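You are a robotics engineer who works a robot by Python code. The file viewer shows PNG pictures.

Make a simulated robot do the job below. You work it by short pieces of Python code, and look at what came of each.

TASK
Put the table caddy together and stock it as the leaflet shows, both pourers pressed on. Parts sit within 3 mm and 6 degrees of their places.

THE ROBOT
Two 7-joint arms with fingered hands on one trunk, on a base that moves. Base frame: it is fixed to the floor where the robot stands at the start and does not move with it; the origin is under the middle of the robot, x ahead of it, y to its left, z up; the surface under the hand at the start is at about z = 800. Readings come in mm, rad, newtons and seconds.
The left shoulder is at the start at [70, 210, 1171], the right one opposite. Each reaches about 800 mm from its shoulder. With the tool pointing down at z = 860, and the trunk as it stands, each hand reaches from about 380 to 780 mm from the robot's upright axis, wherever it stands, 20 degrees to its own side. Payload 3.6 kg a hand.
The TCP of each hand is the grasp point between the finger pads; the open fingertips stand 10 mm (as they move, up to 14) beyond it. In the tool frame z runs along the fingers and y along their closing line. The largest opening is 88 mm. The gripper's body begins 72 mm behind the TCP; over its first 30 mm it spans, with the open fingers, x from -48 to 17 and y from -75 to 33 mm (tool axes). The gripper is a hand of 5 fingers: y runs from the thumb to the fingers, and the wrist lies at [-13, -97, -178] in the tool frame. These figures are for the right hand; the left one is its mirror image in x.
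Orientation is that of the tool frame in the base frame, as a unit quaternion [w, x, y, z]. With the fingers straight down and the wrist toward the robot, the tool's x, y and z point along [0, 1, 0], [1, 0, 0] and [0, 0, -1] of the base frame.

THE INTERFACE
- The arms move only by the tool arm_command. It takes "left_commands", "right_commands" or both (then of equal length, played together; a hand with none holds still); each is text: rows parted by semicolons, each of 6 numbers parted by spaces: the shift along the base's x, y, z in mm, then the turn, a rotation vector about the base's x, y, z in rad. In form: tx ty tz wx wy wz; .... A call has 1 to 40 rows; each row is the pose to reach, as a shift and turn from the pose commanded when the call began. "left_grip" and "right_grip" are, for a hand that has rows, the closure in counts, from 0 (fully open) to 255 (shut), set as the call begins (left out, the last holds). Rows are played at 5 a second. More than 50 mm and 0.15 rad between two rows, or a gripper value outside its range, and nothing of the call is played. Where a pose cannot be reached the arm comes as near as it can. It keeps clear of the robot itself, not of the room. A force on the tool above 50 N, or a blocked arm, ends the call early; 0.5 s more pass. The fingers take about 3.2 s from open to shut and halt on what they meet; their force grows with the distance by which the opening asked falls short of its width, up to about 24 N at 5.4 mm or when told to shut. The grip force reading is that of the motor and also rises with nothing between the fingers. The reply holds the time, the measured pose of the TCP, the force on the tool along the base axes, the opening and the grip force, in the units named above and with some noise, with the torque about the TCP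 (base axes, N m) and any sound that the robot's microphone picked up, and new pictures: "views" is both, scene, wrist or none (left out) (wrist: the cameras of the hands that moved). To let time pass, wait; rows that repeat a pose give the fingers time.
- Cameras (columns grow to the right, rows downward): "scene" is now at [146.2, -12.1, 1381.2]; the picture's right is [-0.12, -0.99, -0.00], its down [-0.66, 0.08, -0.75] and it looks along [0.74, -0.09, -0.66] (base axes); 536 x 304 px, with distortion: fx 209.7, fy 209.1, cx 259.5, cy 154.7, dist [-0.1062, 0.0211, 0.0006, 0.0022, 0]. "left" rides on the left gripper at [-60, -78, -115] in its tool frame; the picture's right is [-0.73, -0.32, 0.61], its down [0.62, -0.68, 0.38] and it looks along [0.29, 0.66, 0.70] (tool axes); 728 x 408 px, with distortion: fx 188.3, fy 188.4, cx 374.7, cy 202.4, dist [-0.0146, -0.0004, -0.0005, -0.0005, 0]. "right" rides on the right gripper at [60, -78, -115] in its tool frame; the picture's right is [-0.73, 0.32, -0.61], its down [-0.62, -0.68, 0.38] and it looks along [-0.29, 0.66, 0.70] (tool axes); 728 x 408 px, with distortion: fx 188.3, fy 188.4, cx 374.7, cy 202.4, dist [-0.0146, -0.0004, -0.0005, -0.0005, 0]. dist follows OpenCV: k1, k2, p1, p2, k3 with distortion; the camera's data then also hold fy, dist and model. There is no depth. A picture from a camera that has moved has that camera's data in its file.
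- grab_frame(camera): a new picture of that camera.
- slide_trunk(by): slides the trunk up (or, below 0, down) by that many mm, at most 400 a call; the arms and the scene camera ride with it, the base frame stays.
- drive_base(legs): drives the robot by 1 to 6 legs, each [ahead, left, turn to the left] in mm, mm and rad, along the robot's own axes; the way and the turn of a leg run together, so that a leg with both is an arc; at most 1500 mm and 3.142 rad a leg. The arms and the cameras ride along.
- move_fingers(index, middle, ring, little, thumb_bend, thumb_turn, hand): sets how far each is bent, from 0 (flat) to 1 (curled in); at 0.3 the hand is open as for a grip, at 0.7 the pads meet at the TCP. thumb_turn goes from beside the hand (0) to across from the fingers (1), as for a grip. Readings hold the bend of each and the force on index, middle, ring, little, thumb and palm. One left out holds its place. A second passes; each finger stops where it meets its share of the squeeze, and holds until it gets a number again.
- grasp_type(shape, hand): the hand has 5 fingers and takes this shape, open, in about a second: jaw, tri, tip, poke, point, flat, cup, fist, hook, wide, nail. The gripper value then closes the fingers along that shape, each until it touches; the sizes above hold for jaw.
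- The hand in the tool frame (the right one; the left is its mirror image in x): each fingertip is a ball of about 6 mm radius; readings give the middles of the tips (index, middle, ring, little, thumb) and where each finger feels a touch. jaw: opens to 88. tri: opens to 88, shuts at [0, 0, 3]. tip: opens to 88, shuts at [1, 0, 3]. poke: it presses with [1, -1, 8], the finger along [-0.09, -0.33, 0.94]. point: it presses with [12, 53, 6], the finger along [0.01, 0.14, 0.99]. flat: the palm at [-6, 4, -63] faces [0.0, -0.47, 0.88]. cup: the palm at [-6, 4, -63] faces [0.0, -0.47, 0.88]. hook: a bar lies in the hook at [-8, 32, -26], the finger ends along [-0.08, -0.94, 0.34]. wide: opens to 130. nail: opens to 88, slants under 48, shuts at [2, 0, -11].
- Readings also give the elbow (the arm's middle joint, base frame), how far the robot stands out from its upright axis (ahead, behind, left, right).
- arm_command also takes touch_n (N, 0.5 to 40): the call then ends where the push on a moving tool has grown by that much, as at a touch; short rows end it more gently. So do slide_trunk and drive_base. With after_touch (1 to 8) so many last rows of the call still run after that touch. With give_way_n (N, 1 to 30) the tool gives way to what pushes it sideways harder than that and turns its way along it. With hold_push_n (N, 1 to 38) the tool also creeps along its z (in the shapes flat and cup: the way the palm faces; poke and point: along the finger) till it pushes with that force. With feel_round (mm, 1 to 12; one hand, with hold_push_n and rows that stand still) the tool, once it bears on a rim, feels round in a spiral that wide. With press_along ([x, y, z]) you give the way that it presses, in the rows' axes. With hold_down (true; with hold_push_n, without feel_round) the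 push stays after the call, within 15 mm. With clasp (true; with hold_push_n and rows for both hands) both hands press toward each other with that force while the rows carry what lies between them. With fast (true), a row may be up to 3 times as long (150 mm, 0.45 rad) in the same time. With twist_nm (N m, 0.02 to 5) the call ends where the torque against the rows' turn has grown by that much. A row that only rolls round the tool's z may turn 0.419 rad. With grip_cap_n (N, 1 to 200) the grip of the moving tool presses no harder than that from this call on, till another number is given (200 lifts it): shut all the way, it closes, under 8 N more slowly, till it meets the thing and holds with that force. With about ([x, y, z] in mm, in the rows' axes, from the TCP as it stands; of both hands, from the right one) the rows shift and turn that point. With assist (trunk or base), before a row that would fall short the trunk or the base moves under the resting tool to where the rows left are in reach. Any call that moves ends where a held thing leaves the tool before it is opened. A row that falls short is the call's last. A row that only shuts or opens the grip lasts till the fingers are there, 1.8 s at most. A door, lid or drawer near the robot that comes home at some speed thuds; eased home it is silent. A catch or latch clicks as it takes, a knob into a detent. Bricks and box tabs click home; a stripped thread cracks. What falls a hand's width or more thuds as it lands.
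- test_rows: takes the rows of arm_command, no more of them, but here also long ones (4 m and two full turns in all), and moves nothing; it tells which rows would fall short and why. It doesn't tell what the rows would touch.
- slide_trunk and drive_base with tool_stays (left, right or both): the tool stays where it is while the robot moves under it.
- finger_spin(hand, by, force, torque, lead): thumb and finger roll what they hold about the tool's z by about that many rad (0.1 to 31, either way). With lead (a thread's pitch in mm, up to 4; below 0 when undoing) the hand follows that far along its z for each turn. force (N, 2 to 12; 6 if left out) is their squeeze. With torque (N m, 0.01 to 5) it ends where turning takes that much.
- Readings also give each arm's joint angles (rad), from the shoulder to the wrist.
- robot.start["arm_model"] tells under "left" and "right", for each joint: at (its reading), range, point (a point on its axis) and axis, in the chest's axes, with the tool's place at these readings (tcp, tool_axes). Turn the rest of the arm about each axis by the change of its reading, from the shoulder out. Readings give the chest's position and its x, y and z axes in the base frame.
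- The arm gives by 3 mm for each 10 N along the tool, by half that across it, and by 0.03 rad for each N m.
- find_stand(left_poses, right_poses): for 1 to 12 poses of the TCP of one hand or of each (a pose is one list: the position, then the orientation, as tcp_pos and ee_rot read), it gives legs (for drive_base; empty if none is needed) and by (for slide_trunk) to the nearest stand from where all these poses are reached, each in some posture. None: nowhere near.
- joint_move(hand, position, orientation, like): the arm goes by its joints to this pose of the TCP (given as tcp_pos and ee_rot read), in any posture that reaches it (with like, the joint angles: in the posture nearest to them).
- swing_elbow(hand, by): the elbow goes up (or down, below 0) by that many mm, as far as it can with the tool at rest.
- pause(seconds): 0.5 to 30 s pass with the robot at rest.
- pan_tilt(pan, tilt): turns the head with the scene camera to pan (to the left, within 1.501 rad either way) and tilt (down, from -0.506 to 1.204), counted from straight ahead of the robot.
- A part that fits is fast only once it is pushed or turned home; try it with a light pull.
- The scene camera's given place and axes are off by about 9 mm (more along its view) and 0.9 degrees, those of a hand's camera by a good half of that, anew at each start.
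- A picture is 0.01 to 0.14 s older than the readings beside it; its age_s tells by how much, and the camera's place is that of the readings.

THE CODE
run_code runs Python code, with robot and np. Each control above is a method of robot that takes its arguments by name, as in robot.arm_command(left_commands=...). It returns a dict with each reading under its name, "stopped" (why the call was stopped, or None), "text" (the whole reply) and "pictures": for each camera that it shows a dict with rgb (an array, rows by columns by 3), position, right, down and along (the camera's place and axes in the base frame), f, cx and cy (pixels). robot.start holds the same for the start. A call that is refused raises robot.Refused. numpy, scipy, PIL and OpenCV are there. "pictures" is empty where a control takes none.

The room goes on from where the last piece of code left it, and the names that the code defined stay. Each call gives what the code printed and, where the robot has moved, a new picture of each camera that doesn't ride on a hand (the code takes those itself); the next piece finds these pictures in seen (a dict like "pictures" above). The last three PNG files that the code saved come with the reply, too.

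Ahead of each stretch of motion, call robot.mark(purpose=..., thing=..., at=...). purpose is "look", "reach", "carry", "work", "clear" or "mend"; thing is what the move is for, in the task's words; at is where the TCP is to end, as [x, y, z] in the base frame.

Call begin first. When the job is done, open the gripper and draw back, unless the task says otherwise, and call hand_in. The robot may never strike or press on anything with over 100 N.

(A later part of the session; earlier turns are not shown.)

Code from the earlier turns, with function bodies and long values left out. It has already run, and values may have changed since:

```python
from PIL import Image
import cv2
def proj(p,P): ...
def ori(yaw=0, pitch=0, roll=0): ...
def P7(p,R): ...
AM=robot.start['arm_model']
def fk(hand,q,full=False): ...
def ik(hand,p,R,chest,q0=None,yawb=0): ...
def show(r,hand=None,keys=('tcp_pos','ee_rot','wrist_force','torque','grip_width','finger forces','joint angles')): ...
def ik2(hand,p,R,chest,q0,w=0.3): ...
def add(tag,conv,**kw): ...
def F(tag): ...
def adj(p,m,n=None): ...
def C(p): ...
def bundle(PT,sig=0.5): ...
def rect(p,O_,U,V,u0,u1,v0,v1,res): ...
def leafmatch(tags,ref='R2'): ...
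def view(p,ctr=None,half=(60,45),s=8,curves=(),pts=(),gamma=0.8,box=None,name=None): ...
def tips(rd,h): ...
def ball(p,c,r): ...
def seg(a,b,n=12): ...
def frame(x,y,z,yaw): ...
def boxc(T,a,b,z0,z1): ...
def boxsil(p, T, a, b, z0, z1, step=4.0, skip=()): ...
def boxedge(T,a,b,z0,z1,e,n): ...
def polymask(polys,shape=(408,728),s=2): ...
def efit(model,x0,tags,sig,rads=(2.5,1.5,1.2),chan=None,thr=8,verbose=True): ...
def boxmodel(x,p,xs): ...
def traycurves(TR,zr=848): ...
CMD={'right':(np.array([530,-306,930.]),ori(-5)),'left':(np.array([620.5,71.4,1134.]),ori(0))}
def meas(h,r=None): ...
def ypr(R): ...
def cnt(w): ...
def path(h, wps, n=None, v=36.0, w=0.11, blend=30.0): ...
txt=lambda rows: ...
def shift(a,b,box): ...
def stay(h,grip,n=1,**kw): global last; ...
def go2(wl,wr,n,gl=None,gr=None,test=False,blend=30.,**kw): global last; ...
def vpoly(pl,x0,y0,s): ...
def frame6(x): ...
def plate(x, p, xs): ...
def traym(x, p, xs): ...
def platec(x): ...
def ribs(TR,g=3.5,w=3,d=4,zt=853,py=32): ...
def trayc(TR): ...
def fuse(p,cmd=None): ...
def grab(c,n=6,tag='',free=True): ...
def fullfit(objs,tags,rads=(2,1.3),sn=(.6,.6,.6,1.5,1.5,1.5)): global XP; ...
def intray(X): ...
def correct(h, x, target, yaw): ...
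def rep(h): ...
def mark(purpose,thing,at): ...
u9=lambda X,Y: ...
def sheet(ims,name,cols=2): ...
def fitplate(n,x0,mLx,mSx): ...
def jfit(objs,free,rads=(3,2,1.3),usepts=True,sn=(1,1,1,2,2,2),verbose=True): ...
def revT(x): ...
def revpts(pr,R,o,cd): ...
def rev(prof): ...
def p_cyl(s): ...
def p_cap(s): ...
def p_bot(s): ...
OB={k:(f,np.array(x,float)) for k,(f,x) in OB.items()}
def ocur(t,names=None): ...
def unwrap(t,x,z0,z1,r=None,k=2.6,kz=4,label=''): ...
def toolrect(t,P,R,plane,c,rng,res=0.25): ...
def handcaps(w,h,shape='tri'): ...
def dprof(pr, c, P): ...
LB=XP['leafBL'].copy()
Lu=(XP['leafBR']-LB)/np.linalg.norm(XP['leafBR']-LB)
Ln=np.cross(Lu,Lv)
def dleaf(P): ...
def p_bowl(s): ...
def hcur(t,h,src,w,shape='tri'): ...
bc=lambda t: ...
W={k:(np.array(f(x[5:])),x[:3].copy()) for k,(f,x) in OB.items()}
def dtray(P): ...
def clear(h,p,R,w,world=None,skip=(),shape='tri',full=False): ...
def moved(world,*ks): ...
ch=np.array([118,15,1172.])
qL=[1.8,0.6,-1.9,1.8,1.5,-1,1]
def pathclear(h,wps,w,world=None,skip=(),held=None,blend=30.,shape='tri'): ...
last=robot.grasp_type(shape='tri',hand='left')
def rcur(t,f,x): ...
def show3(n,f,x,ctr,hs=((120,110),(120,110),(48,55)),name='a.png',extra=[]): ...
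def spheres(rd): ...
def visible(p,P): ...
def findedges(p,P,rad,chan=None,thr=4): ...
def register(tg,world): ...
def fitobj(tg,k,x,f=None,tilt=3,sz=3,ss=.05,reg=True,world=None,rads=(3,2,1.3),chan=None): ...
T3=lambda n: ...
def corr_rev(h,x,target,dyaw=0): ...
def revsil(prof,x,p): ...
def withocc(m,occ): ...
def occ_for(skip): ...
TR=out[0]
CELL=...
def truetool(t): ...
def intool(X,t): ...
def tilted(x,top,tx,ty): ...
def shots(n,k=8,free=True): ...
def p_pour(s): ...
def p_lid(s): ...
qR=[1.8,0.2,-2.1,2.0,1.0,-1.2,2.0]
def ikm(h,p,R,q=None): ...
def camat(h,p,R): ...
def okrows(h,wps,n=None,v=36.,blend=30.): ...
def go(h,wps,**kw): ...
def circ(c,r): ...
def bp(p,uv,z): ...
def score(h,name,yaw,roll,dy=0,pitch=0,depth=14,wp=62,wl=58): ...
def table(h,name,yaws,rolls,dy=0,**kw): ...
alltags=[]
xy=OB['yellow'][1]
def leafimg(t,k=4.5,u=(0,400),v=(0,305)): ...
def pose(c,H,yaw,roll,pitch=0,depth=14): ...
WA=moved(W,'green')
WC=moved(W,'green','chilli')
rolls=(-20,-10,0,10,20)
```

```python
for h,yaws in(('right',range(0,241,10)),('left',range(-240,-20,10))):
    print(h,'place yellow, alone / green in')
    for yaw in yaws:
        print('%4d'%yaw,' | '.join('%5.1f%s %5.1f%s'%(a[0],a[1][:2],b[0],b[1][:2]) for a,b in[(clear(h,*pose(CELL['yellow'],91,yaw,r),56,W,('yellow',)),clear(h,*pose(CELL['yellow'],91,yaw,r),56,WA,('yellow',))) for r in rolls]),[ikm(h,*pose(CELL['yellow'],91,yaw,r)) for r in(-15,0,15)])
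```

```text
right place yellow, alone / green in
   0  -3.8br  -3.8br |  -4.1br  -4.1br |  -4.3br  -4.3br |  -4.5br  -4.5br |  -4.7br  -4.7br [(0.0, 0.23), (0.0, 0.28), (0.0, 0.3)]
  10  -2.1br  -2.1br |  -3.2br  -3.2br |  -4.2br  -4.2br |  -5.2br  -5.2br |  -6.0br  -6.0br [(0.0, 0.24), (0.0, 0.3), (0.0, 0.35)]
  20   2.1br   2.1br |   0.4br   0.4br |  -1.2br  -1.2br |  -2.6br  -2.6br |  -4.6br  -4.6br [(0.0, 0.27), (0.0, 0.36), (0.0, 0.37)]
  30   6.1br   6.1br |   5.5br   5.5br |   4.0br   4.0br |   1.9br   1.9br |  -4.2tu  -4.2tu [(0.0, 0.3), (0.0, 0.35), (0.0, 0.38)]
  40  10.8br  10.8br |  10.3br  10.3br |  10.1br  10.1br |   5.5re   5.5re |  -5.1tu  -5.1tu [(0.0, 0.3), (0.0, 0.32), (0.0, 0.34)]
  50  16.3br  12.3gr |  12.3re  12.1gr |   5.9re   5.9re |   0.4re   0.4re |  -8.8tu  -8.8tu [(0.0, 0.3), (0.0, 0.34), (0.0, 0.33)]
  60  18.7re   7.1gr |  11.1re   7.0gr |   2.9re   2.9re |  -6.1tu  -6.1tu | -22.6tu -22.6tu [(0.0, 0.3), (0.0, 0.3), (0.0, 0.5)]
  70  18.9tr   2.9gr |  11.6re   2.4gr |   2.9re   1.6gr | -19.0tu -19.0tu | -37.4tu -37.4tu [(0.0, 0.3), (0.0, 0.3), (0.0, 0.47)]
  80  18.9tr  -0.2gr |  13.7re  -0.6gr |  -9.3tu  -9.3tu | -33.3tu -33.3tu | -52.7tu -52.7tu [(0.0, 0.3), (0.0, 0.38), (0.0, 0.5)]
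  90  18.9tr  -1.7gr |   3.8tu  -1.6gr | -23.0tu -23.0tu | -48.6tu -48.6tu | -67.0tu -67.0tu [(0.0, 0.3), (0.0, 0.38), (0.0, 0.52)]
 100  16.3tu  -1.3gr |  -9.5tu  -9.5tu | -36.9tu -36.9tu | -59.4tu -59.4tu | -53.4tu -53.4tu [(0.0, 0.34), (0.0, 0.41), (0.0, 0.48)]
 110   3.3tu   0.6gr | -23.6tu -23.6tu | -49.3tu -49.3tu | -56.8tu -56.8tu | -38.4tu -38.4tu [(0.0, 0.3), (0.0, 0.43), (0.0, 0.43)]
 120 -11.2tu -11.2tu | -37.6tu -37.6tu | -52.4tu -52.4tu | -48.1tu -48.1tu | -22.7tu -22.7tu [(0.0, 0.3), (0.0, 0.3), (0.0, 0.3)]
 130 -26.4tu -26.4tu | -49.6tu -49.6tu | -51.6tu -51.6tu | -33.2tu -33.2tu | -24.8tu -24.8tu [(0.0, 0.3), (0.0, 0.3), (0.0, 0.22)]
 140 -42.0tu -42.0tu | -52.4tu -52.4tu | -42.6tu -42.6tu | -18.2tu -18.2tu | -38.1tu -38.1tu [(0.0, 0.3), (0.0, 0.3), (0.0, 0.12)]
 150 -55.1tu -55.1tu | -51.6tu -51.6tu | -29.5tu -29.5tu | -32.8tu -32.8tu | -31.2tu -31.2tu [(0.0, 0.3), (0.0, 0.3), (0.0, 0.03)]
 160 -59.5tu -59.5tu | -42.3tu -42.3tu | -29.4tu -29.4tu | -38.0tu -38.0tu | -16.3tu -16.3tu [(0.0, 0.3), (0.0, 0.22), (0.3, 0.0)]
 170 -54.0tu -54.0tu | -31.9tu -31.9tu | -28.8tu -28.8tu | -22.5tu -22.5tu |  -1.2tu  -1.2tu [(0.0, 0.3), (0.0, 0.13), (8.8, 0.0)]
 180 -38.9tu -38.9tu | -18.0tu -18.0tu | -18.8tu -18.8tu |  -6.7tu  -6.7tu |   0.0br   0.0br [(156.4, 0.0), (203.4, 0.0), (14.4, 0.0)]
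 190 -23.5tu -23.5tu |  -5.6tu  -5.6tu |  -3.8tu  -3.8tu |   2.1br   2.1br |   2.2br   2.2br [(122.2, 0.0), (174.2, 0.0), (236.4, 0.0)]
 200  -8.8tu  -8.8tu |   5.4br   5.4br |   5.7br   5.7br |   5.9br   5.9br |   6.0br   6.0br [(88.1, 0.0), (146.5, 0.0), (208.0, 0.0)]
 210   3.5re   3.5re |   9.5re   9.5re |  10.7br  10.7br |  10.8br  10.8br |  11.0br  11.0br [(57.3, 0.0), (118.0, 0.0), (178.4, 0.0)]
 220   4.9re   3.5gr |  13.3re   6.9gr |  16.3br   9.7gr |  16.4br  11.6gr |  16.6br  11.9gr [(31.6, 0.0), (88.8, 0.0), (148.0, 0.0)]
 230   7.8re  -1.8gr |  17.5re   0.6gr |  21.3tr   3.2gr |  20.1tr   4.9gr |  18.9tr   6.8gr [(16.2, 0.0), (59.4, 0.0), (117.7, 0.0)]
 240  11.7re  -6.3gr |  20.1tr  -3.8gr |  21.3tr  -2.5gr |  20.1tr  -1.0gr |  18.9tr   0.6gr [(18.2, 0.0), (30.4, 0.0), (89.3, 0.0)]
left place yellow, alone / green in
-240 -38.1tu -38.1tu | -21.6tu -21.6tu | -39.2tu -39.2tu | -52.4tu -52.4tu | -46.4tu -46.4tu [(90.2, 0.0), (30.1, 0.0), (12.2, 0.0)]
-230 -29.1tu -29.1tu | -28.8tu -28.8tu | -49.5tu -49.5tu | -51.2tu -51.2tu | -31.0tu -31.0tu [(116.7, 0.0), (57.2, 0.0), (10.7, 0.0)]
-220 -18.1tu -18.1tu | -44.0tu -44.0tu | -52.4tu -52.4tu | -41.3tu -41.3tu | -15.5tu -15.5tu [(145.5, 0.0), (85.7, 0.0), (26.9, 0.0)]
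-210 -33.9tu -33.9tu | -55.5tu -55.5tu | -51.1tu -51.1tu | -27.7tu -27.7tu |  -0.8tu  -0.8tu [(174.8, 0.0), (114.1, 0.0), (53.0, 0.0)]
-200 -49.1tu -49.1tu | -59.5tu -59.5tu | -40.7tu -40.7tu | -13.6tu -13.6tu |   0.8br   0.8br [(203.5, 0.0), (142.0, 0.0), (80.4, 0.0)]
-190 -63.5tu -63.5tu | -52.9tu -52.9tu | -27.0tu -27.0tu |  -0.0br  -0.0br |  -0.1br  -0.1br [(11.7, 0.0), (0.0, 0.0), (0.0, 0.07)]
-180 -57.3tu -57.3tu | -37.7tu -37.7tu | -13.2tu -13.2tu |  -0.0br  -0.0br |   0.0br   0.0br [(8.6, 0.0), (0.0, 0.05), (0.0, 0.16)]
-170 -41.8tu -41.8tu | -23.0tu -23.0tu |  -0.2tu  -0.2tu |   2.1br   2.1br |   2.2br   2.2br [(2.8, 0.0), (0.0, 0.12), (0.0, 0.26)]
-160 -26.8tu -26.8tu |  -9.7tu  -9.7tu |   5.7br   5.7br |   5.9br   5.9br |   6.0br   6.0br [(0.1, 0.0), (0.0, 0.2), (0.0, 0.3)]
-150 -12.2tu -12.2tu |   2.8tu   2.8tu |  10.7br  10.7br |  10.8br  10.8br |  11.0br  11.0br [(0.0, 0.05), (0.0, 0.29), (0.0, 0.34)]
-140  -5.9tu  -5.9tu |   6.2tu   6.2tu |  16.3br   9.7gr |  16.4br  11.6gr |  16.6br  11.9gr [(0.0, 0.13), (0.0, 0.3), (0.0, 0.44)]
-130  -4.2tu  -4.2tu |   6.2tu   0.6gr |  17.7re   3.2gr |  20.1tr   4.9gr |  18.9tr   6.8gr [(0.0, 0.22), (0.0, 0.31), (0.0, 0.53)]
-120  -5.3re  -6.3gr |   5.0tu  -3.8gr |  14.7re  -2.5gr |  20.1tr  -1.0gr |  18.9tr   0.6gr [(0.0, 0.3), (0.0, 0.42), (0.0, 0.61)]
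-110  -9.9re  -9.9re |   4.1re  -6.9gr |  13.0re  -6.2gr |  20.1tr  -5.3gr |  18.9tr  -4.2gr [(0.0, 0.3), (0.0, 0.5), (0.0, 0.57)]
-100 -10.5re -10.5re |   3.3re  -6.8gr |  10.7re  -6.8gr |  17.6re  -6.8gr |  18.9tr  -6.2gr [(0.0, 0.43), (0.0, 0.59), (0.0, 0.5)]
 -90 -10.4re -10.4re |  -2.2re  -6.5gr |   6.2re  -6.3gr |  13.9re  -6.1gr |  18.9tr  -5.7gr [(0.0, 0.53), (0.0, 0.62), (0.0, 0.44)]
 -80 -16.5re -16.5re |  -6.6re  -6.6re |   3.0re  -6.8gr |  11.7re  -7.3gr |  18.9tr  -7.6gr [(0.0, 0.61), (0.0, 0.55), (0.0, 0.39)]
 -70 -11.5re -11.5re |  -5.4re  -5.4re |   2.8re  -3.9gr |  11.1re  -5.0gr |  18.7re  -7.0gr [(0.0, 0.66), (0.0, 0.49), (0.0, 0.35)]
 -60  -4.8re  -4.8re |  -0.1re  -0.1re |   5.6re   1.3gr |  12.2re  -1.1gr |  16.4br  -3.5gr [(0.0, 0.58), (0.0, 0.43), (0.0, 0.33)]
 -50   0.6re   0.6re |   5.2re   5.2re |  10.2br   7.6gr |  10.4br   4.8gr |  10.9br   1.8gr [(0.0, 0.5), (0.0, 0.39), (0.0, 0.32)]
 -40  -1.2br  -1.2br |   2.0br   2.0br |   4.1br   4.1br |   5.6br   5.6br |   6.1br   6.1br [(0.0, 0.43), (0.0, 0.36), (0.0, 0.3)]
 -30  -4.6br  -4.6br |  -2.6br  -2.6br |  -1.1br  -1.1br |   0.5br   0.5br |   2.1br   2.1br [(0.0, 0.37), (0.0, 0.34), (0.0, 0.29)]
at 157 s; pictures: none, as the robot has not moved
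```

```python
def ikb(h,p,R,chest=None,seeds=None):
    chest=ch if chest is None else chest;best=None
    for q in seeds or ([qR,[1.6,1.2,-1.8,1.8,1.8,-.6,0],[1.8,.2,-1.9,1.5,.2,-1.2,2.2]] if h=='right' else [[1.555,.841,-1.8,1.39,2.2,-.95,-1.1],[1.8,.2,-2.1,1.8,.5,-1.2,-2]]):
        q,e,m=ik2(h,p,R,chest,q,w=.02)
        if best is None or (round(e,1),-m)<(round(best[1],1),-best[2]): best=(q,e,m)
    return best
f2=lambda b:'%5.1f/%.2f'%(b[1],b[2])
rolls=(-45,-40,-35,-30,-25)
print('right pick');
for yaw in range(-80,-19,10):
    print('%4d'%yaw,' | '.join('%5.1f%s %s'%(a[0],a[1][:2],f2(ikb('right',*pose(W['yellow'][1],91,yaw,r)))) for r in rolls for a in[clear('right',*pose(W['yellow'][1],91,yaw,r),60,WC,('yellow',))]))
print('right place')
for yaw in range(115,146,5):
    print('%4d'%yaw,' | '.join('%5.1f%s %s'%(a[0],a[1][:2],f2(ikb('right',*pose(CELL['yellow'],91,yaw,r)))) for r in rolls for a in[clear('right',*pose(CELL['yellow'],91,yaw,r),56,WC,('yellow',))]))
rolls=(-10,0,10,20,30)
print('left pick');
for yaw in range(-160,-109,10):
    print('%4d'%yaw,' | '.join('%5.1f%s %s'%(a[0],a[1][:2],f2(ikb('left',*pose(W['yellow'][1],91,yaw,r)))) for r in rolls for a in[clear('left',*pose(W['yellow'][1],91,yaw,r),60,WC,('yellow',))]))
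print('left place')
for yaw in range(30,61,5):
    print('%4d'%yaw,' | '.join('%5.1f%s %s'%(a[0],a[1][:2],f2(ikb('left',*pose(CELL['yellow'],91,yaw,r)))) for r in rolls for a in[clear('left',*pose(CELL['yellow'],91,yaw,r),56,WA,('yellow',))]))
```

```text
right pick
 -80  47.0bo 144.7/0.00 |  57.4bo 126.0/0.00 |  58.9tr 107.3/0.00 |  58.9tr  88.9/0.00 |  58.8tr  70.7/0.00
 -70  44.2bo 130.3/0.00 |  53.4tr 110.9/0.00 |  53.4tr  91.7/0.00 |  53.4tr  72.5/0.00 |  53.3tr  53.6/0.00
 -60  48.4tr 111.9/0.00 |  48.4tr  92.2/0.00 |  48.4tr  72.5/0.00 |  48.4tr  52.9/0.00 |  48.3tr  33.4/0.00
 -50  44.1tr  90.0/0.00 |  44.0tr  70.1/0.00 |  44.0tr  50.3/0.00 |  44.0tr  30.4/0.00 |  39.0tu  10.7/0.00
 -40  40.4tr  65.2/0.00 |  40.4tr  45.3/0.00 |  40.4tr  25.4/0.00 |  35.9tu   5.5/0.00 |  24.2tu   0.0/0.00
 -30  37.6tr  38.1/0.00 |  37.6tr  18.2/0.00 |  31.0tu   0.0/0.00 |  20.1tu   0.0/0.01 |   7.6tu   0.0/0.07
 -20  27.5wh   9.7/0.00 |  24.4tu   0.0/0.00 |  14.2tu   0.0/0.03 |   2.8tu   0.0/0.09 | -10.2tu   0.0/0.14
right place
 115  -3.7gr   0.0/0.37 |  -2.2gr   0.0/0.40 |  -1.1gr   0.0/0.44 |   0.0gr   0.0/0.48 |   1.1gr   0.0/0.53
 120  -2.9gr   0.0/0.41 |  -1.2gr   0.0/0.44 |   0.4gr   0.0/0.47 |   2.0gr   0.0/0.52 |   1.4tu   0.0/0.56
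 125  -2.0gr   0.0/0.45 |   0.1gr   0.0/0.48 |   2.0gr   0.0/0.52 |   3.7gr   0.0/0.56 |  -5.9tu   0.0/0.60
 130  -0.8gr   0.0/0.50 |   1.6gr   0.0/0.53 |   3.8gr   0.0/0.56 |  -1.9tu   0.0/0.60 | -13.5tu   0.0/0.63
 135   0.4gr   0.0/0.55 |   3.0gr   0.0/0.57 |   1.0tu   0.0/0.61 |  -9.4tu   0.0/0.64 | -21.2tu   0.0/0.57
 140   2.1gr   0.0/0.60 |   2.9tu   0.0/0.62 |  -6.7tu   0.0/0.65 | -17.2tu   0.0/0.62 | -29.1tu   0.0/0.51
 145   3.6gr   0.0/0.65 |  -4.8tu   0.0/0.68 | -14.4tu   0.0/0.66 | -25.0tu   0.0/0.58 | -37.0tu   0.0/0.46
left pick
-160  35.7tr 103.2/0.00 |  34.9tr  79.3/0.00 |  34.2tr  57.9/0.00 |  33.6tr  39.6/0.00 |  31.2tu  24.6/0.00
-150  37.9tr  92.3/0.00 |  37.1tr  66.1/0.00 |  36.4tr  42.5/0.00 |  36.0tr  22.0/0.00 |  32.1tu   5.2/0.00
-140  41.5tr  79.6/0.00 |  40.7tr  52.1/0.00 |  40.1tr  27.4/0.00 |  39.3tu   6.0/0.02 |  31.5tu   0.0/0.30
-130  46.1tr  65.6/0.00 |  45.4tr  38.0/0.00 |  44.9tr  13.4/0.01 |  40.9tu   0.0/0.30 |  31.1tu   0.0/0.39
-120  51.4tr  51.2/0.00 |  50.8tr  24.7/0.00 |  50.4tr   0.1/0.16 |  41.6tu   0.0/0.40 |  24.2wh   0.0/0.59
-110  57.1tr  37.3/0.00 |  53.5tu  11.1/0.08 |  45.8re   0.0/0.35 |  24.0re   0.0/0.52 |   6.6re   0.0/0.62
left place
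  30   5.5br  25.4/0.00 |   4.0br   0.0/0.20 |   1.9br   0.0/0.19 |  -1.3br   0.0/0.11 |  -5.5br   0.0/0.01
  35   7.8br  23.5/0.00 |   7.0br   0.0/0.20 |   4.7br   0.0/0.17 |   0.7br   0.0/0.09 |  -3.6br   0.0/0.00
  40  10.3br  23.1/0.00 |  10.1br   0.0/0.20 |   7.8br   0.0/0.16 |   3.3br   0.0/0.07 |  -1.6re   0.0/0.00
  45  13.0br  24.0/0.00 |  12.8br   0.0/0.19 |  10.9br   0.0/0.14 |   4.4re   0.0/0.05 |  -1.7re   3.2/0.00
  50  12.1gr  25.6/0.00 |  11.1gr   0.0/0.18 |   8.6gr   0.0/0.12 |   5.2re   0.0/0.03 |  -6.8tu   7.2/0.00
  55   9.5gr  26.8/0.00 |   8.4gr   0.0/0.17 |   6.0gr   0.0/0.11 |   1.9tu   0.0/0.01 | -13.9tu  11.0/0.00
  60   7.0gr  27.4/0.00 |   5.8gr   0.0/0.16 |   3.8gr   0.0/0.09 |  -4.8tu   0.0/0.00 | -21.1tu  14.6/0.00
at 157 s; pictures: none, as the robot has not moved
```

```python
for d in([0,0,0],[0,0,-80],[0,0,80],[0,-70,0],[0,-130,0],[30,-70,0],[30,-130,0],[50,-130,0]):
    c=ch+d
    print(d,' '.join(f2(ikb('left',*pose(W['yellow'][1],91,y,r),chest=c)) for r in(8,15) for y in(-120,-135,-150)),' place',' '.join(f2(ikb('left',*pose(CELL['yellow']+[0,0,dz],91,45,r),chest=c)) for r in(8,15) for dz in(0,70)))
print(ikb('left',*pose(CELL['yellow'],91,45,10))[0],AM['left']['range'])
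rolls=(-25,-15,-5,5,15,25)
WG=moved(W,'green','yellow')
for yaw in list(range(-160,-119,10))+list(range(-70,-29,10)):
    print('%4d'%yaw,' | '.join('%5.1f%s %5.1f%s %5.1f%s %5.1f%s'%sum(((a[0],a[1][:1]) for a in (clear('left',*pose(W['chilli'][1],80,yaw,r),62,WA,('chilli',)),clear('left',*pose(CELL['chilli'],80,yaw,r),58,WA,('chilli',)),clear('left',*pose(W['chilli'][1],80,yaw,r),62,WG,('chilli',)),clear('left',*pose(CELL['chilli'],80,yaw,r),58,WG,('chilli',)))),()) for r in (rolls[2:] if yaw<-100 else rolls[:4])))
for yaw in(35,40,45,50): print(yaw,[clear('left',*pose(CELL['yellow'],91,yaw,r),55,WC,('yellow',)) for r in(0,8,15)])
```

```text
[0, 0, 0]   4.4/0.08  24.9/0.00  47.0/0.00   0.0/0.31   9.1/0.02  31.8/0.00  place   0.0/0.15   0.0/0.19   0.0/0.10   0.0/0.12
[0, 0, -80]   0.0/0.09  21.0/0.00  47.6/0.00   0.0/0.30   2.4/0.00  30.4/0.00  place   0.0/0.19   0.0/0.19   0.0/0.12   0.0/0.11
[0, 0, 80]  20.9/0.15  40.7/0.08  59.2/0.00   4.5/0.16  25.7/0.14  46.3/0.03  place   0.0/0.11   0.0/0.15   0.0/0.06   0.0/0.10
[0, -70, 0]   0.0/0.22   9.7/0.00  33.8/0.00   0.0/0.31   0.0/0.10  19.2/0.00  place   0.0/0.13   0.0/0.16   0.0/0.10   0.0/0.13
[0, -130, 0]   0.0/0.23   3.8/0.00  28.2/0.00   0.0/0.30   0.0/0.12  14.8/0.00  place   0.0/0.09   0.0/0.11   0.0/0.07   0.0/0.09
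[30, -70, 0]   0.0/0.30   0.0/0.11  13.3/0.00   0.0/0.37   0.0/0.28   0.1/0.00  place   0.0/0.13   0.0/0.18   0.0/0.12   0.0/0.15
[30, -130, 0]   0.0/0.30   0.0/0.13   8.2/0.00   0.0/0.32   0.0/0.26   0.0/0.02  place   0.0/0.07   0.0/0.11   0.0/0.06   0.0/0.10
[50, -130, 0]   0.0/0.31   0.0/0.21   0.0/0.00   0.0/0.34   0.0/0.30   0.0/0.11  place   0.0/0.07   0.0/0.12   0.0/0.06   0.0/0.10
[ 2.02 -0.22 -2.38  1.77  1.69 -1.27  2.5 ] [[-1.15192, 2.96706], [-0.40143, 2.56563], [-2.56563, 2.56563], [0.03491, 2.51327], [-2.86234, 2.86234], [-1.41372, 1.41372], [-3.00197, 3.00197]]
-160   3.8y   2.4b  31.4t   2.4b |  12.1y   4.0b  30.2t   4.0b |  20.4y   4.6b  28.8t   4.6b |  25.2y   4.7b  27.3t   4.7b
-150   6.6y   7.3b  33.2t   4.5y |  13.2y   9.3b  32.1t   9.3b |  18.3y   8.5t  30.5t   8.5t |  18.7y   7.3t  28.9t   7.3t
-140   5.9y   6.7w  36.1t   5.5y |  10.4y   9.7t  35.0t   9.7t |  12.1y   8.5t  33.3t   8.5t |  12.5y   7.3t  31.7t   7.3t
-130  -0.2y   5.8w  39.9t  -0.7y |   3.6y   9.7t  39.0t   3.1y |   5.7y   8.5t  37.2t   5.3y |   7.1y   7.3t  35.5t   6.3y
-120  -4.5y   6.2w  44.5t  -5.7y |  -2.0y   9.7t  44.0t  -2.9y |  -0.5y   8.5t  42.1t  -1.0y |   1.1y   7.3t  31.5w   0.7y
 -70   2.9y -15.9w  23.5b -15.9w |   1.1y -13.0w  52.0t -13.0w |  -0.5y  -4.3w  44.4r  -4.4y |  -3.3y   6.4w  25.7r  -6.9y
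 -60   8.5y  -7.8w  35.7b  -7.8w |   7.6y  -5.7w  46.4t  -5.7w |   5.5y  -1.0w  36.0r  -1.0w |   1.4y   7.0w  20.8r  -2.3y
 -50  14.2y  -2.8b  41.6t  -2.8b |  13.8y   1.0w  40.3t   1.0w |  12.5y   4.7w  20.4t   4.7w |   4.2t   9.7t   4.2t   3.4y
 -40  20.5y  -7.5b  37.4t  -7.5b |  20.1y  -2.8b  24.8t  -2.8b |   3.1t   1.1b   3.1t   1.1b | -15.4t   3.3b -15.4t   3.3b
 -30  27.0y  -9.1b  33.6t  -9.1b |   9.3t  -6.3b   9.3t  -6.3b | -13.7t  -4.1b -13.7t  -4.1b | -34.9t  -2.6b -34.9t  -2.6b
35 [(7.1, 'brown'), (5.5, 'brown'), (3.0, 'brown')]
40 [(9.8, 'chilli'), (8.6, 'brown'), (5.6, 'brown')]
45 [(6.8, 'chilli'), (7.6, 'chilli'), (7.7, 'chilli')]
50 [(4.1, 'chilli'), (5.2, 'chilli'), (5.3, 'chilli')]
at 157 s; pictures: none, as the robot has not moved
```

```python
W0=dict(W)
xg=fitobj(['L38','S38','L33','S33'],'green',OB['green'][1],tilt=.01,sz=1,reg=False)
xy=fitobj(['L38','R43','L33'],'yellow',OB['yellow'][1],tilt=.01,sz=1,reg=False)
xc=fitobj(['L38','S38','L43','R34','R35'],'chilli',OB['chilli'][1],tilt=.01,sz=1,ss=1.5,reg=False)
xt=OB['tube'][1].copy();xt[:3]=W['tube'][1]
xt=fitobj(['L38','S38','R43'],'tube',xt,tilt=.01,sz=1,reg=False)
res=[]
for yaw in range(24,38,2):
    for roll in range(-26,-9,2):
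        for pitch in(0,4):
            s=score('right','green',yaw,roll,4,pitch,depth=13,wp=58,wl=54);res.append((min(s[0][0],s[1][0]),yaw,roll,pitch,s[0],s[1],s[2]))
for r in sorted(res,reverse=True)[:14]:print(r)
Image.fromarray(np.vstack([unwrap(t,OB['green'][1],20,60,kz=3) for t in('R1','R2','R19','R30','S38')])).save('b.png')
sheet([view(C(t),xy[:3]+[0,0,45],hf,900/(2*hf[1]),rcur(t,p_cap,xg)+rcur(t,p_cap,xy)+rcur(t,p_cyl,xc)+rcur(t,p_cap,xt),gamma=.8) for t,hf in(('L38',(60,60)),('S38',(35,35)))],'a.png')
```

```text
[ 697.78 -135.5   803.06   -0.      0.     23.14   91.03   22.94   19.21]
{} {(0, 'L38'): (59, 0.26), (0, 'S38'): (106, 0.15), (0, 'L33'): (57, 0.3), (0, 'S33'): (106, 0.15)}
off cell [165.89 -91.72  -1.74]
[704.51 -75.01 803.61   0.     0.    23.14  91.08  23.28  17.71]
{} {(0, 'L38'): (71, 0.08), (0, 'R43'): (52, 0.19), (0, 'L33'): (72, 0.09)}
off cell [168.99 -94.63  -1.19]
[712.93  -7.62 804.23  -0.    -0.    24.65  76.95]
{} {(0, 'L38'): (80, 0.17), (0, 'S38'): (35, 0.25), (0, 'L43'): (73, 0.2), (0, 'R34'): (30, 0.13), (0, 'R35'): (24, 0.2)}
off cell [173.37 -90.55  -0.57]
[600.75 -38.67 806.04  -0.    -0.    24.75 235.67  25.13  35.71]
{} {(0, 'L38'): (33, 0.37), (0, 'S38'): (118, 0.18), (0, 'R43'): (7, 0.19)}
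off cell [-0.75 -0.85  1.24]
(7.3, 32, -16, 4, (7.4, 'yellow'), (7.3, 'tube'), np.float64(5.9))
(7.0, 32, -14, 4, (8.0, 'yellow'), (7.0, 'tube'), np.float64(6.0))
(6.9, 32, -18, 4, (6.9, 'yellow'), (7.6, 'tube'), np.float64(5.9))
(6.8, 30, -22, 4, (6.9, 'yellow'), (6.8, 'tube'), np.float64(5.9))
(6.7, 34, -14, 4, (6.7, 'yellow'), (7.8, 'tube'), np.float64(6.0))
(6.7, 30, -20, 4, (7.6, 'yellow'), (6.7, 'tube'), np.float64(5.9))
(6.6, 32, -12, 4, (8.6, 'yellow'), (6.6, 'tube'), np.float64(6.0))
(6.5, 34, -12, 4, (7.3, 'yellow'), (6.5, 'tube'), np.float64(6.0))
(6.4, 32, -20, 4, (6.4, 'yellow'), (7.6, 'tube'), np.float64(5.9))
(6.4, 30, -18, 4, (8.3, 'yellow'), (6.4, 'tube'), np.float64(5.9))
(6.2, 30, -18, 0, (7.0, 'yellow'), (6.2, 'tube'), np.float64(6.3))
(6.2, 30, -20, 0, (6.2, 'yellow'), (6.6, 'tube'), np.float64(6.3))
(6.1, 34, -16, 4, (6.1, 'yellow'), (8.4, 'tube'), np.float64(5.9))
(6.1, 30, -16, 4, (8.8, 'yellow'), (6.1, 'tube'), np.float64(5.9))
at 157 s; pictures: b.png, a.png
```

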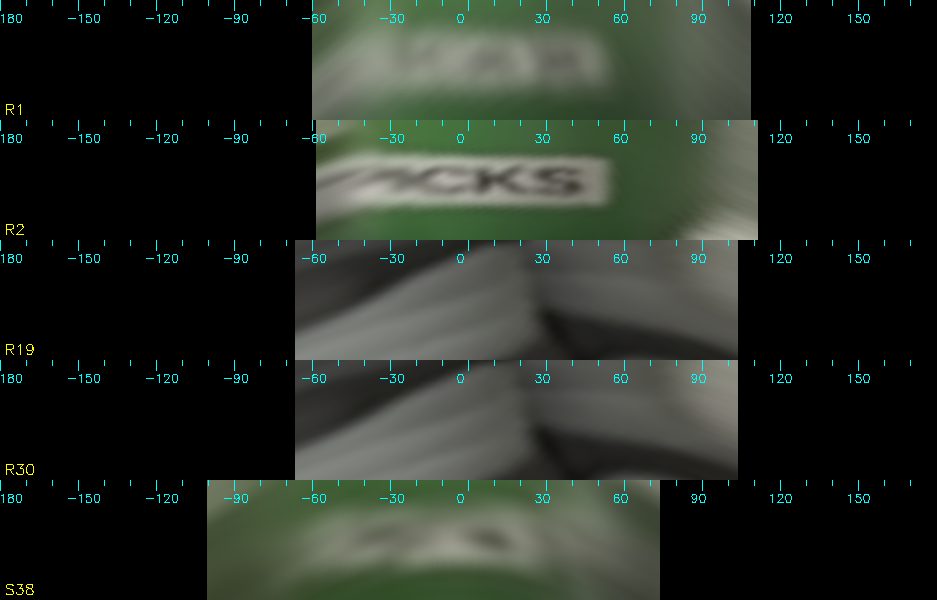

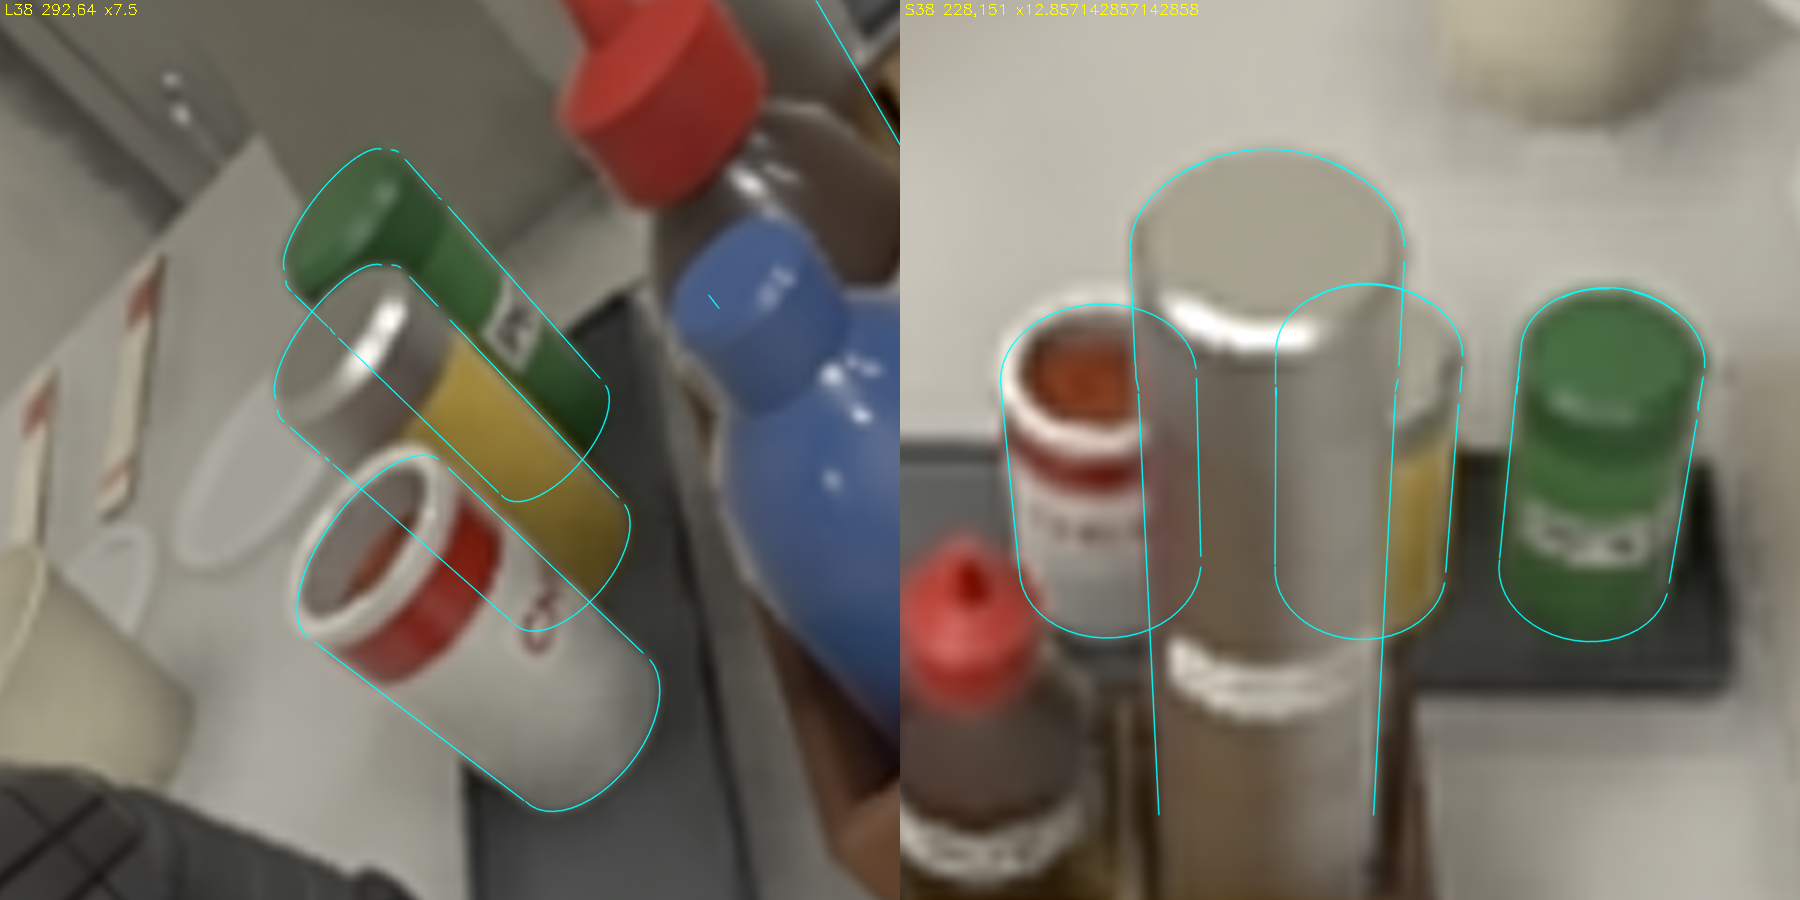

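```python
for k,x in(('green',xg),('yellow',xy)): W[k]=(W[k][0],x[:3].copy())
W['tube']=(W['tube'][0],np.array([601.2,-38.6,805.6]));W['chilli']=(np.array(p_cyl([24.7,80])),np.array([712.7,-7.9,803.5]))
Rg=ori(31.5,2,-17);pg=xg[:3]+[0,0,91-13]-Rg.apply([0,0,3])
p0=CMD['right'][0]
wps=[(p0+[0,0,48],None),([548,72,968],None),([516,10,915],ori(22,0,-8)),([516,-125,897],ori(28,2,-15)),([610,-134,922],Rg),(pg+[0,0,34],None)]
print(pg,pathclear('right',wps,58),okrows('right',wps+[(pg,None)],v=40))
```

```text
[ 697.24 -134.81  883.93] {'blue': 18.5, 'white': 14.4, 'red': 22.4, 'brown': 28.2, 'tube': 14.1, 'green': 15.6, 'yellow': 19.8, 'leaf': 22.8} (True, 'every row is in reach')
at 157 s; pictures: scene
```

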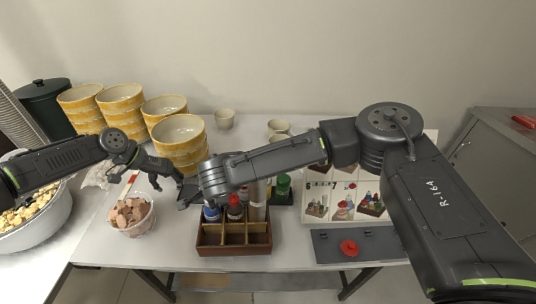

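```python
mark('reach','green picks jar',pg)
go('right',wps,v=38,grip=cnt(59),grip_cap_n=16)
shots(44)
xg2=fitobj(['L44','R44','S44'],'green',xg,tilt=.01,sz=1)
xy2=fitobj(['L44','R44'],'yellow',xy,tilt=.01,sz=1,reg=False)
print(intool(xg2[:3]+[0,0,78+34],'R44'))
T=tips(last,'right')
sheet([view(C(t),xg[:3]+[0,0,80],hf,900/(2*hf[1]),rcur(t,p_cap,xg2)+rcur(t,p_cap,xy2),pts=T[[0,1,4]],gamma=.8) for t,hf in(('L44',(50,50)),('R44',(120,120)))],'a.png')
Image.fromarray(np.vstack([unwrap(t,xg2,20,60,kz=3) for t in('R44','L44')])).save('b.png')
```

```text
right stopped: None t 160.8 pos [ 697.5 -135.7  919.7] ypr [ 31.83   2.05 -16.9 ] | cmd [ 697.24 -134.81  917.93] [ 31.5   2.  -17. ]
    {'wrist_force': [-0.3, 0.6, 0.4], 'torque': [-0.03, -0.04, 0.01], 'grip_width': 61.3, 'finger_force': 0.0, 'finger forces': [0.1, 0.0, 0.1, 0.0, 0.1, 0.1], 'fingertips': [[6.4, 34.9, 4.0], [-8.2, 34.6, 3.2], [-20.9, -5.3, -45.5], [-30.8, -6.9, -52.7], [-0.8, -36.8, 2.6]], 'joint angles': [1.829, 0.682, -2.182, 1.833, 0.822, -0.756, 0.946], 'elbow': [434.1, -369.9, 1223.8]}
    {'chest position': [117.6, 15.2, 1173.8]}
{'L44': [-1.5, 0.3, -1.8, -1.1, 0.7, 1.4], 'R44': [-1.5, -0.3, -0.2, 1.1, -1.2, 3.4], 'S44': [-0.3, -0.2, 0.1, 0.1, -0.6, 0.2]}
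[ 697.57 -135.51  802.97   -0.      0.     23.15   91.03   22.94   19.21]
{} {(0, 'L44'): (53, 0.26), (0, 'R44'): (93, 0.18), (0, 'S44'): (60, 0.08)}
off cell [165.68 -91.73  -1.83]
[704.57 -74.98 803.32   0.    -0.    23.11  91.07  23.26  17.71]
{} {(0, 'L44'): (72, 0.09), (0, 'R44'): (102, 0.16)}
off cell [169.06 -94.59  -1.48]
[-0.64  0.81  3.56]
at 161 s; pictures: scene, a.png, b.png
```

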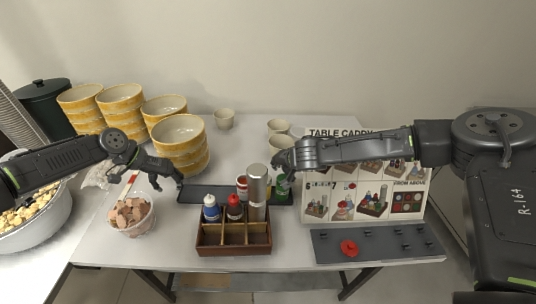

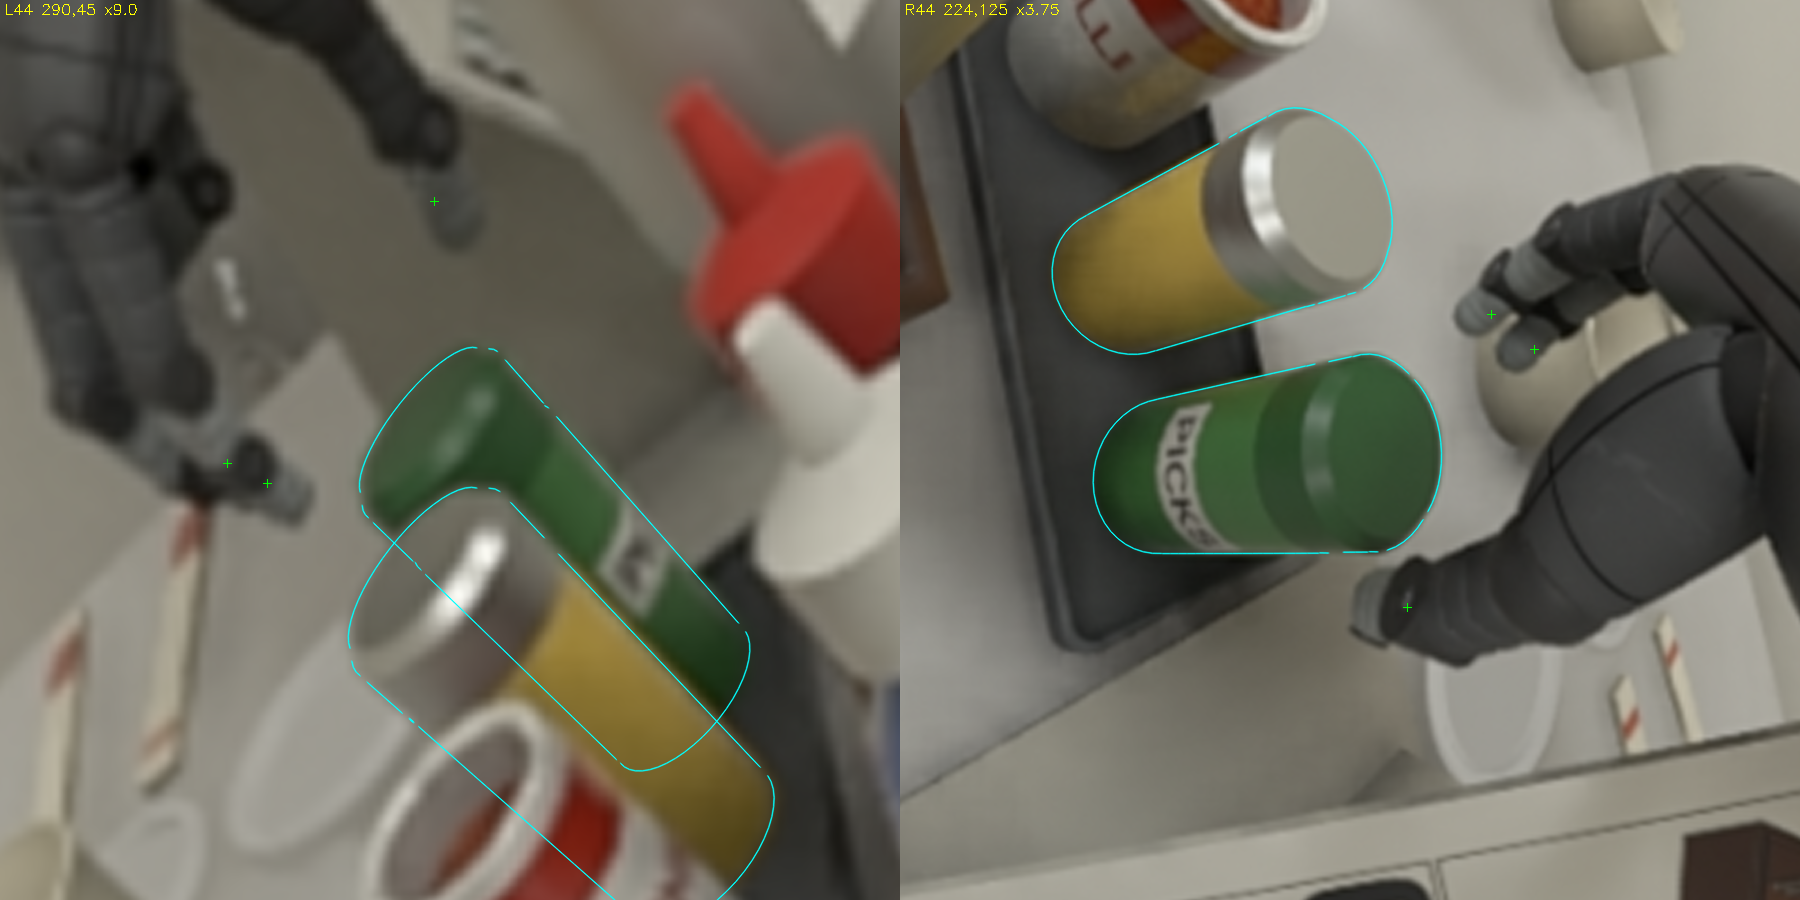

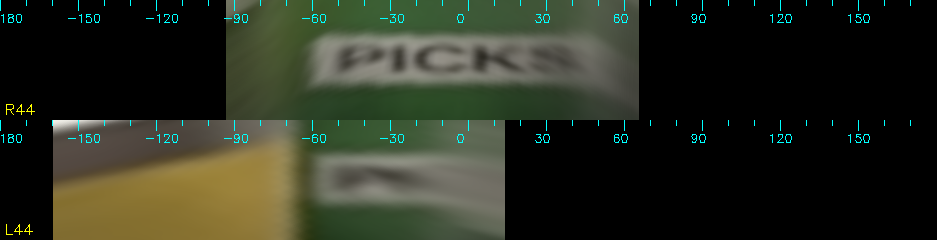

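```python
pg2=pg+[0.7,0,0.5]
go('right',[(pg2,None)],n=6,touch_n=4)
assert not last['stopped']
stay('right',255,grip_cap_n=16)
shots(45)
xg3=fitobj(['L45','R45','S45'],'green',xg2,tilt=3,sz=1)
W['green']=(W['green'][0],xg3[:3].copy())
sheet([view(C(t),xg[:3]+[0,0,60],hf,900/(2*hf[1]),rcur(t,p_cap,xg3)+rcur(t,p_cap,xy2),gamma=.8) for t,hf in(('L45',(50,50)),('R45',(120,120)))],'a.png')
pt,Rt=corr_rev('right',xg3,CELL['green']+[0,0,59],dyaw=3);p0=CMD['right'][0]
wps=[(p0+[0,-2,30],None),([625,-132,918],None),([535,-122,925],Rt),(pt+[-22,-45,0],None),(pt+[-8,-8,0],None),(pt,None)]
print(pt,ypr(Rt),pathclear('right',wps,42,held='green'),okrows('right',wps))
```

```text
right stopped: None t 163.0 pos [ 697.3 -135.3  885.5] ypr [ 32.1    2.06 -17.01] | cmd [ 697.94 -134.81  884.43] [ 31.5   2.  -17. ]
    {'wrist_force': [0.8, 0.7, -0.2], 'torque': [-0.02, -0.03, -0.01], 'grip_width': 61.3, 'finger_force': 0.2, 'finger forces': [0.1, 0.0, 0.0, 0.1, 0.0, 0.0], 'fingertips': [[6.4, 34.9, 4.0], [-8.2, 34.6, 3.2], [-20.9, -5.3, -45.5], [-30.8, -6.9, -52.7], [-0.8, -36.8, 2.6]], 'joint angles': [1.745, 0.663, -2.187, 1.792, 0.723, -0.733, 1.009], 'elbow': [441.9, -365.9, 1202.9]}
    {'chest position': [117.7, 15.2, 1174.2]}
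right stopped: None t 165.1 pos [ 697.3 -135.2  885.5] ypr [ 32.1    2.06 -17.01] | cmd [ 697.94 -134.81  884.43] [ 31.5   2.  -17. ]
    {'wrist_force': [-0.4, 0.5, -0.3], 'mean force': [0.16, 0.3, 0.05], 'torque': [0.0, -0.02, -0.03], 'grip_width': 36.6, 'finger_force': 15.9, 'finger forces': [7.6, 8.8, 0.1, 0.0, 16.2, 0.2], 'fingertips': [[8.1, 21.8, 2.9], [-7.2, 21.6, 3.3], [-21.1, -6.0, -51.3], [-30.2, -6.3, -57.1], [-0.6, -31.0, 2.5]], 'touch': [[7.7, 19.1, 2.5], [-6.6, 18.0, 2.4], None, None, [1.2, -27.8, 2.5]], 'joint angles': [1.747, 0.661, -2.187, 1.792, 0.723, -0.733, 1.009], 'elbow': [441.9, -365.9, 1202.9]}
    {'chest position': [117.7, 15.2, 1174.2]}
{'L45': [-1.5, 0.4, -1.8, -1.0, 0.7, 1.3], 'R45': [-1.1, -1.2, 0.1, 0.9, -0.5, 3.4], 'S45': [-0.2, -0.2, 0.1, -0.0, -0.6, 0.1]}
[ 694.42 -135.46  803.15    0.7     0.77   23.14   91.03   22.95   19.21]
{} {(0, 'L45'): (45, 0.39), (0, 'R45'): (60, 0.15), (0, 'S45'): (33, 0.16)}
off cell [162.54 -91.87  -1.65]
[540.   -32.27 945.1 ] [ 34.54   2.29 -18.  ] {'tube': 5.8, 'yellow': 7.4, 'leaf': 19.5, 'held-yellow': 15.2, 'held-leaf': 24.9, 'held-tray': 2.5, 'held-tube': 16.1} (True, 'every row is in reach')
at 165 s; pictures: scene, a.png
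```

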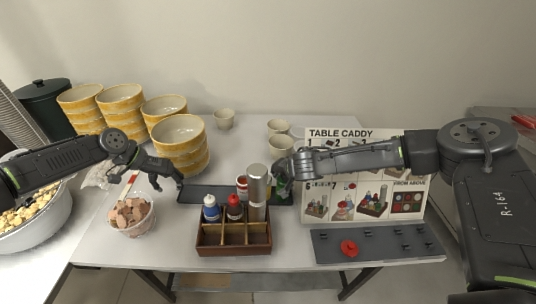

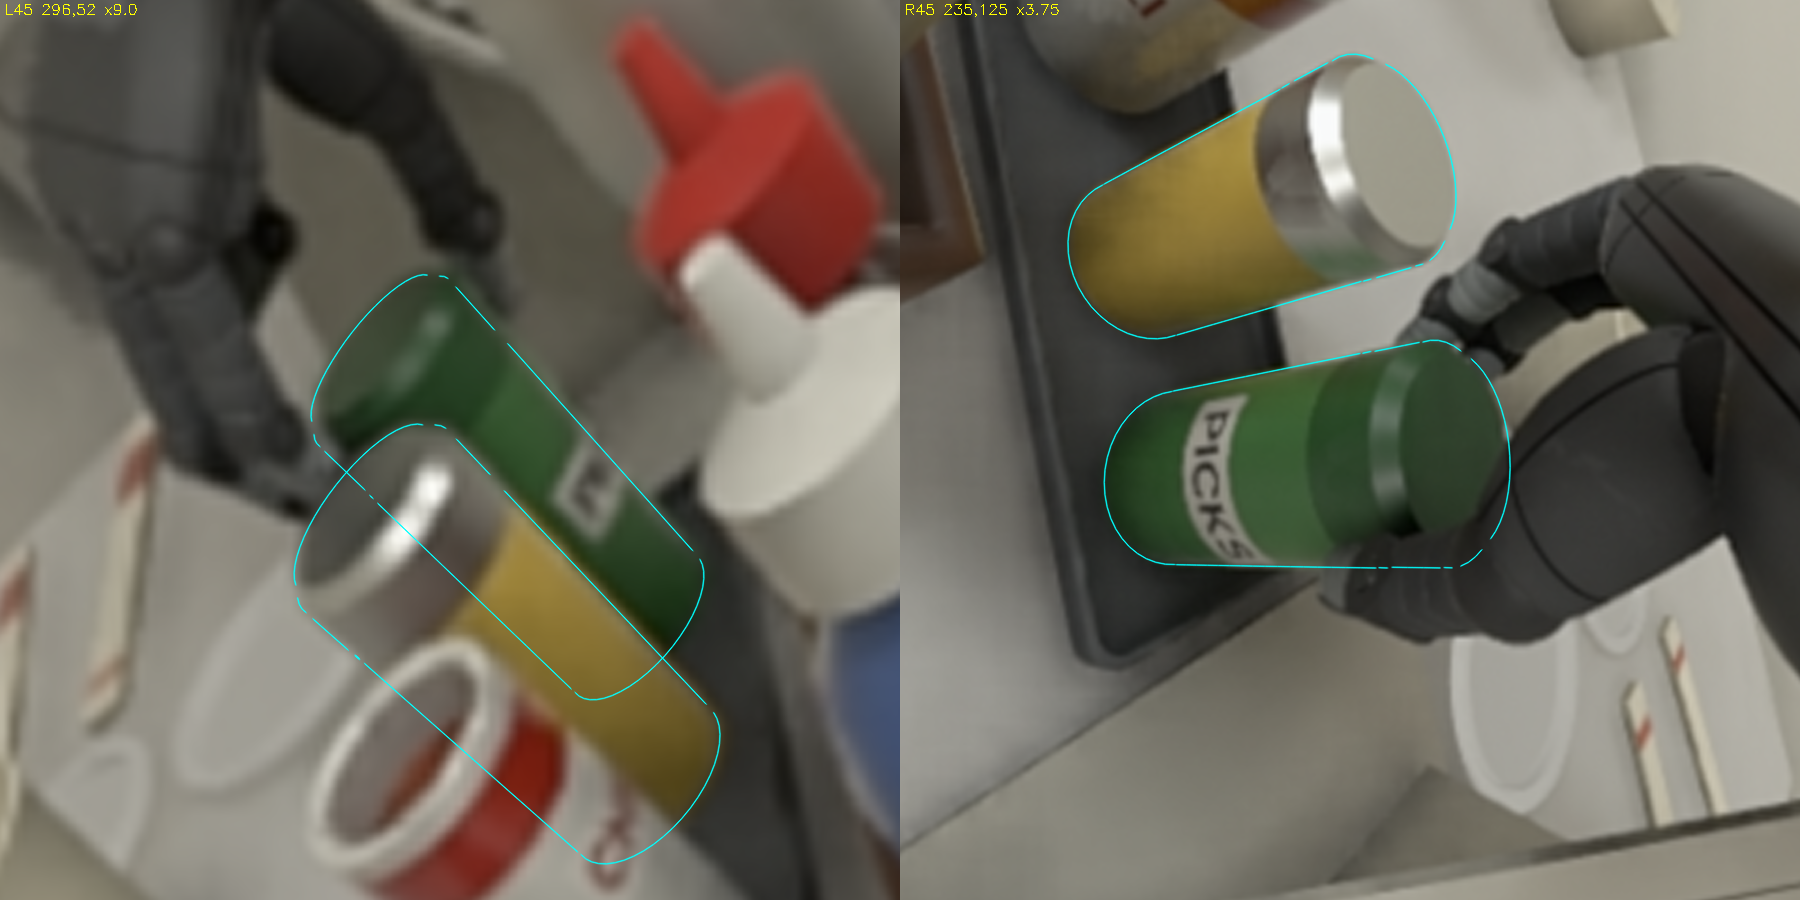

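```python
wps=[(p0+[0,-2,32],None),([625,-132,935],None),([535,-122,950],Rt),(pt+[-18,-45,5],None),(pt+[-6,-8,1],None),(pt,None)]
pc=pathclear('right',wps,34,held='green');print(pc);assert min(pc.values())>6
mark('carry','green picks jar',pt-[0,0,58])
go('right',wps,v=30)
shots(46)
x=xg3.copy();x[:3]=CELL['green']+[0,0,59];x[3:5]=0
xg4=fitobj(['L46','R46','S46'],'green',x,tilt=3,sz=3)
W['green']=(W['green'][0],xg4[:3].copy())
show3(46,p_cap,xg4,CELL['green']+[0,0,75],hs=((70,70),(130,120),(48,50)))
Image.fromarray(np.vstack([unwrap(t,xg4,20,60,kz=3) for t in('R46','S46')])).save('b.png')
```

```text
{'tube': 5.8, 'yellow': 7.6, 'leaf': 19.5, 'held-yellow': 15.2, 'held-leaf': 24.9, 'held-tray': 8.9, 'held-tube': 16.1}
Traceback (most recent call last):
  File "code107", line 2, in <module>
    pc=pathclear('right',wps,34,held='green');print(pc);assert min(pc.values())>6
                                                               ^^^^^^^^^^^^^^^^^^
AssertionError
at 165 s; pictures: none, as the robot has not moved
```

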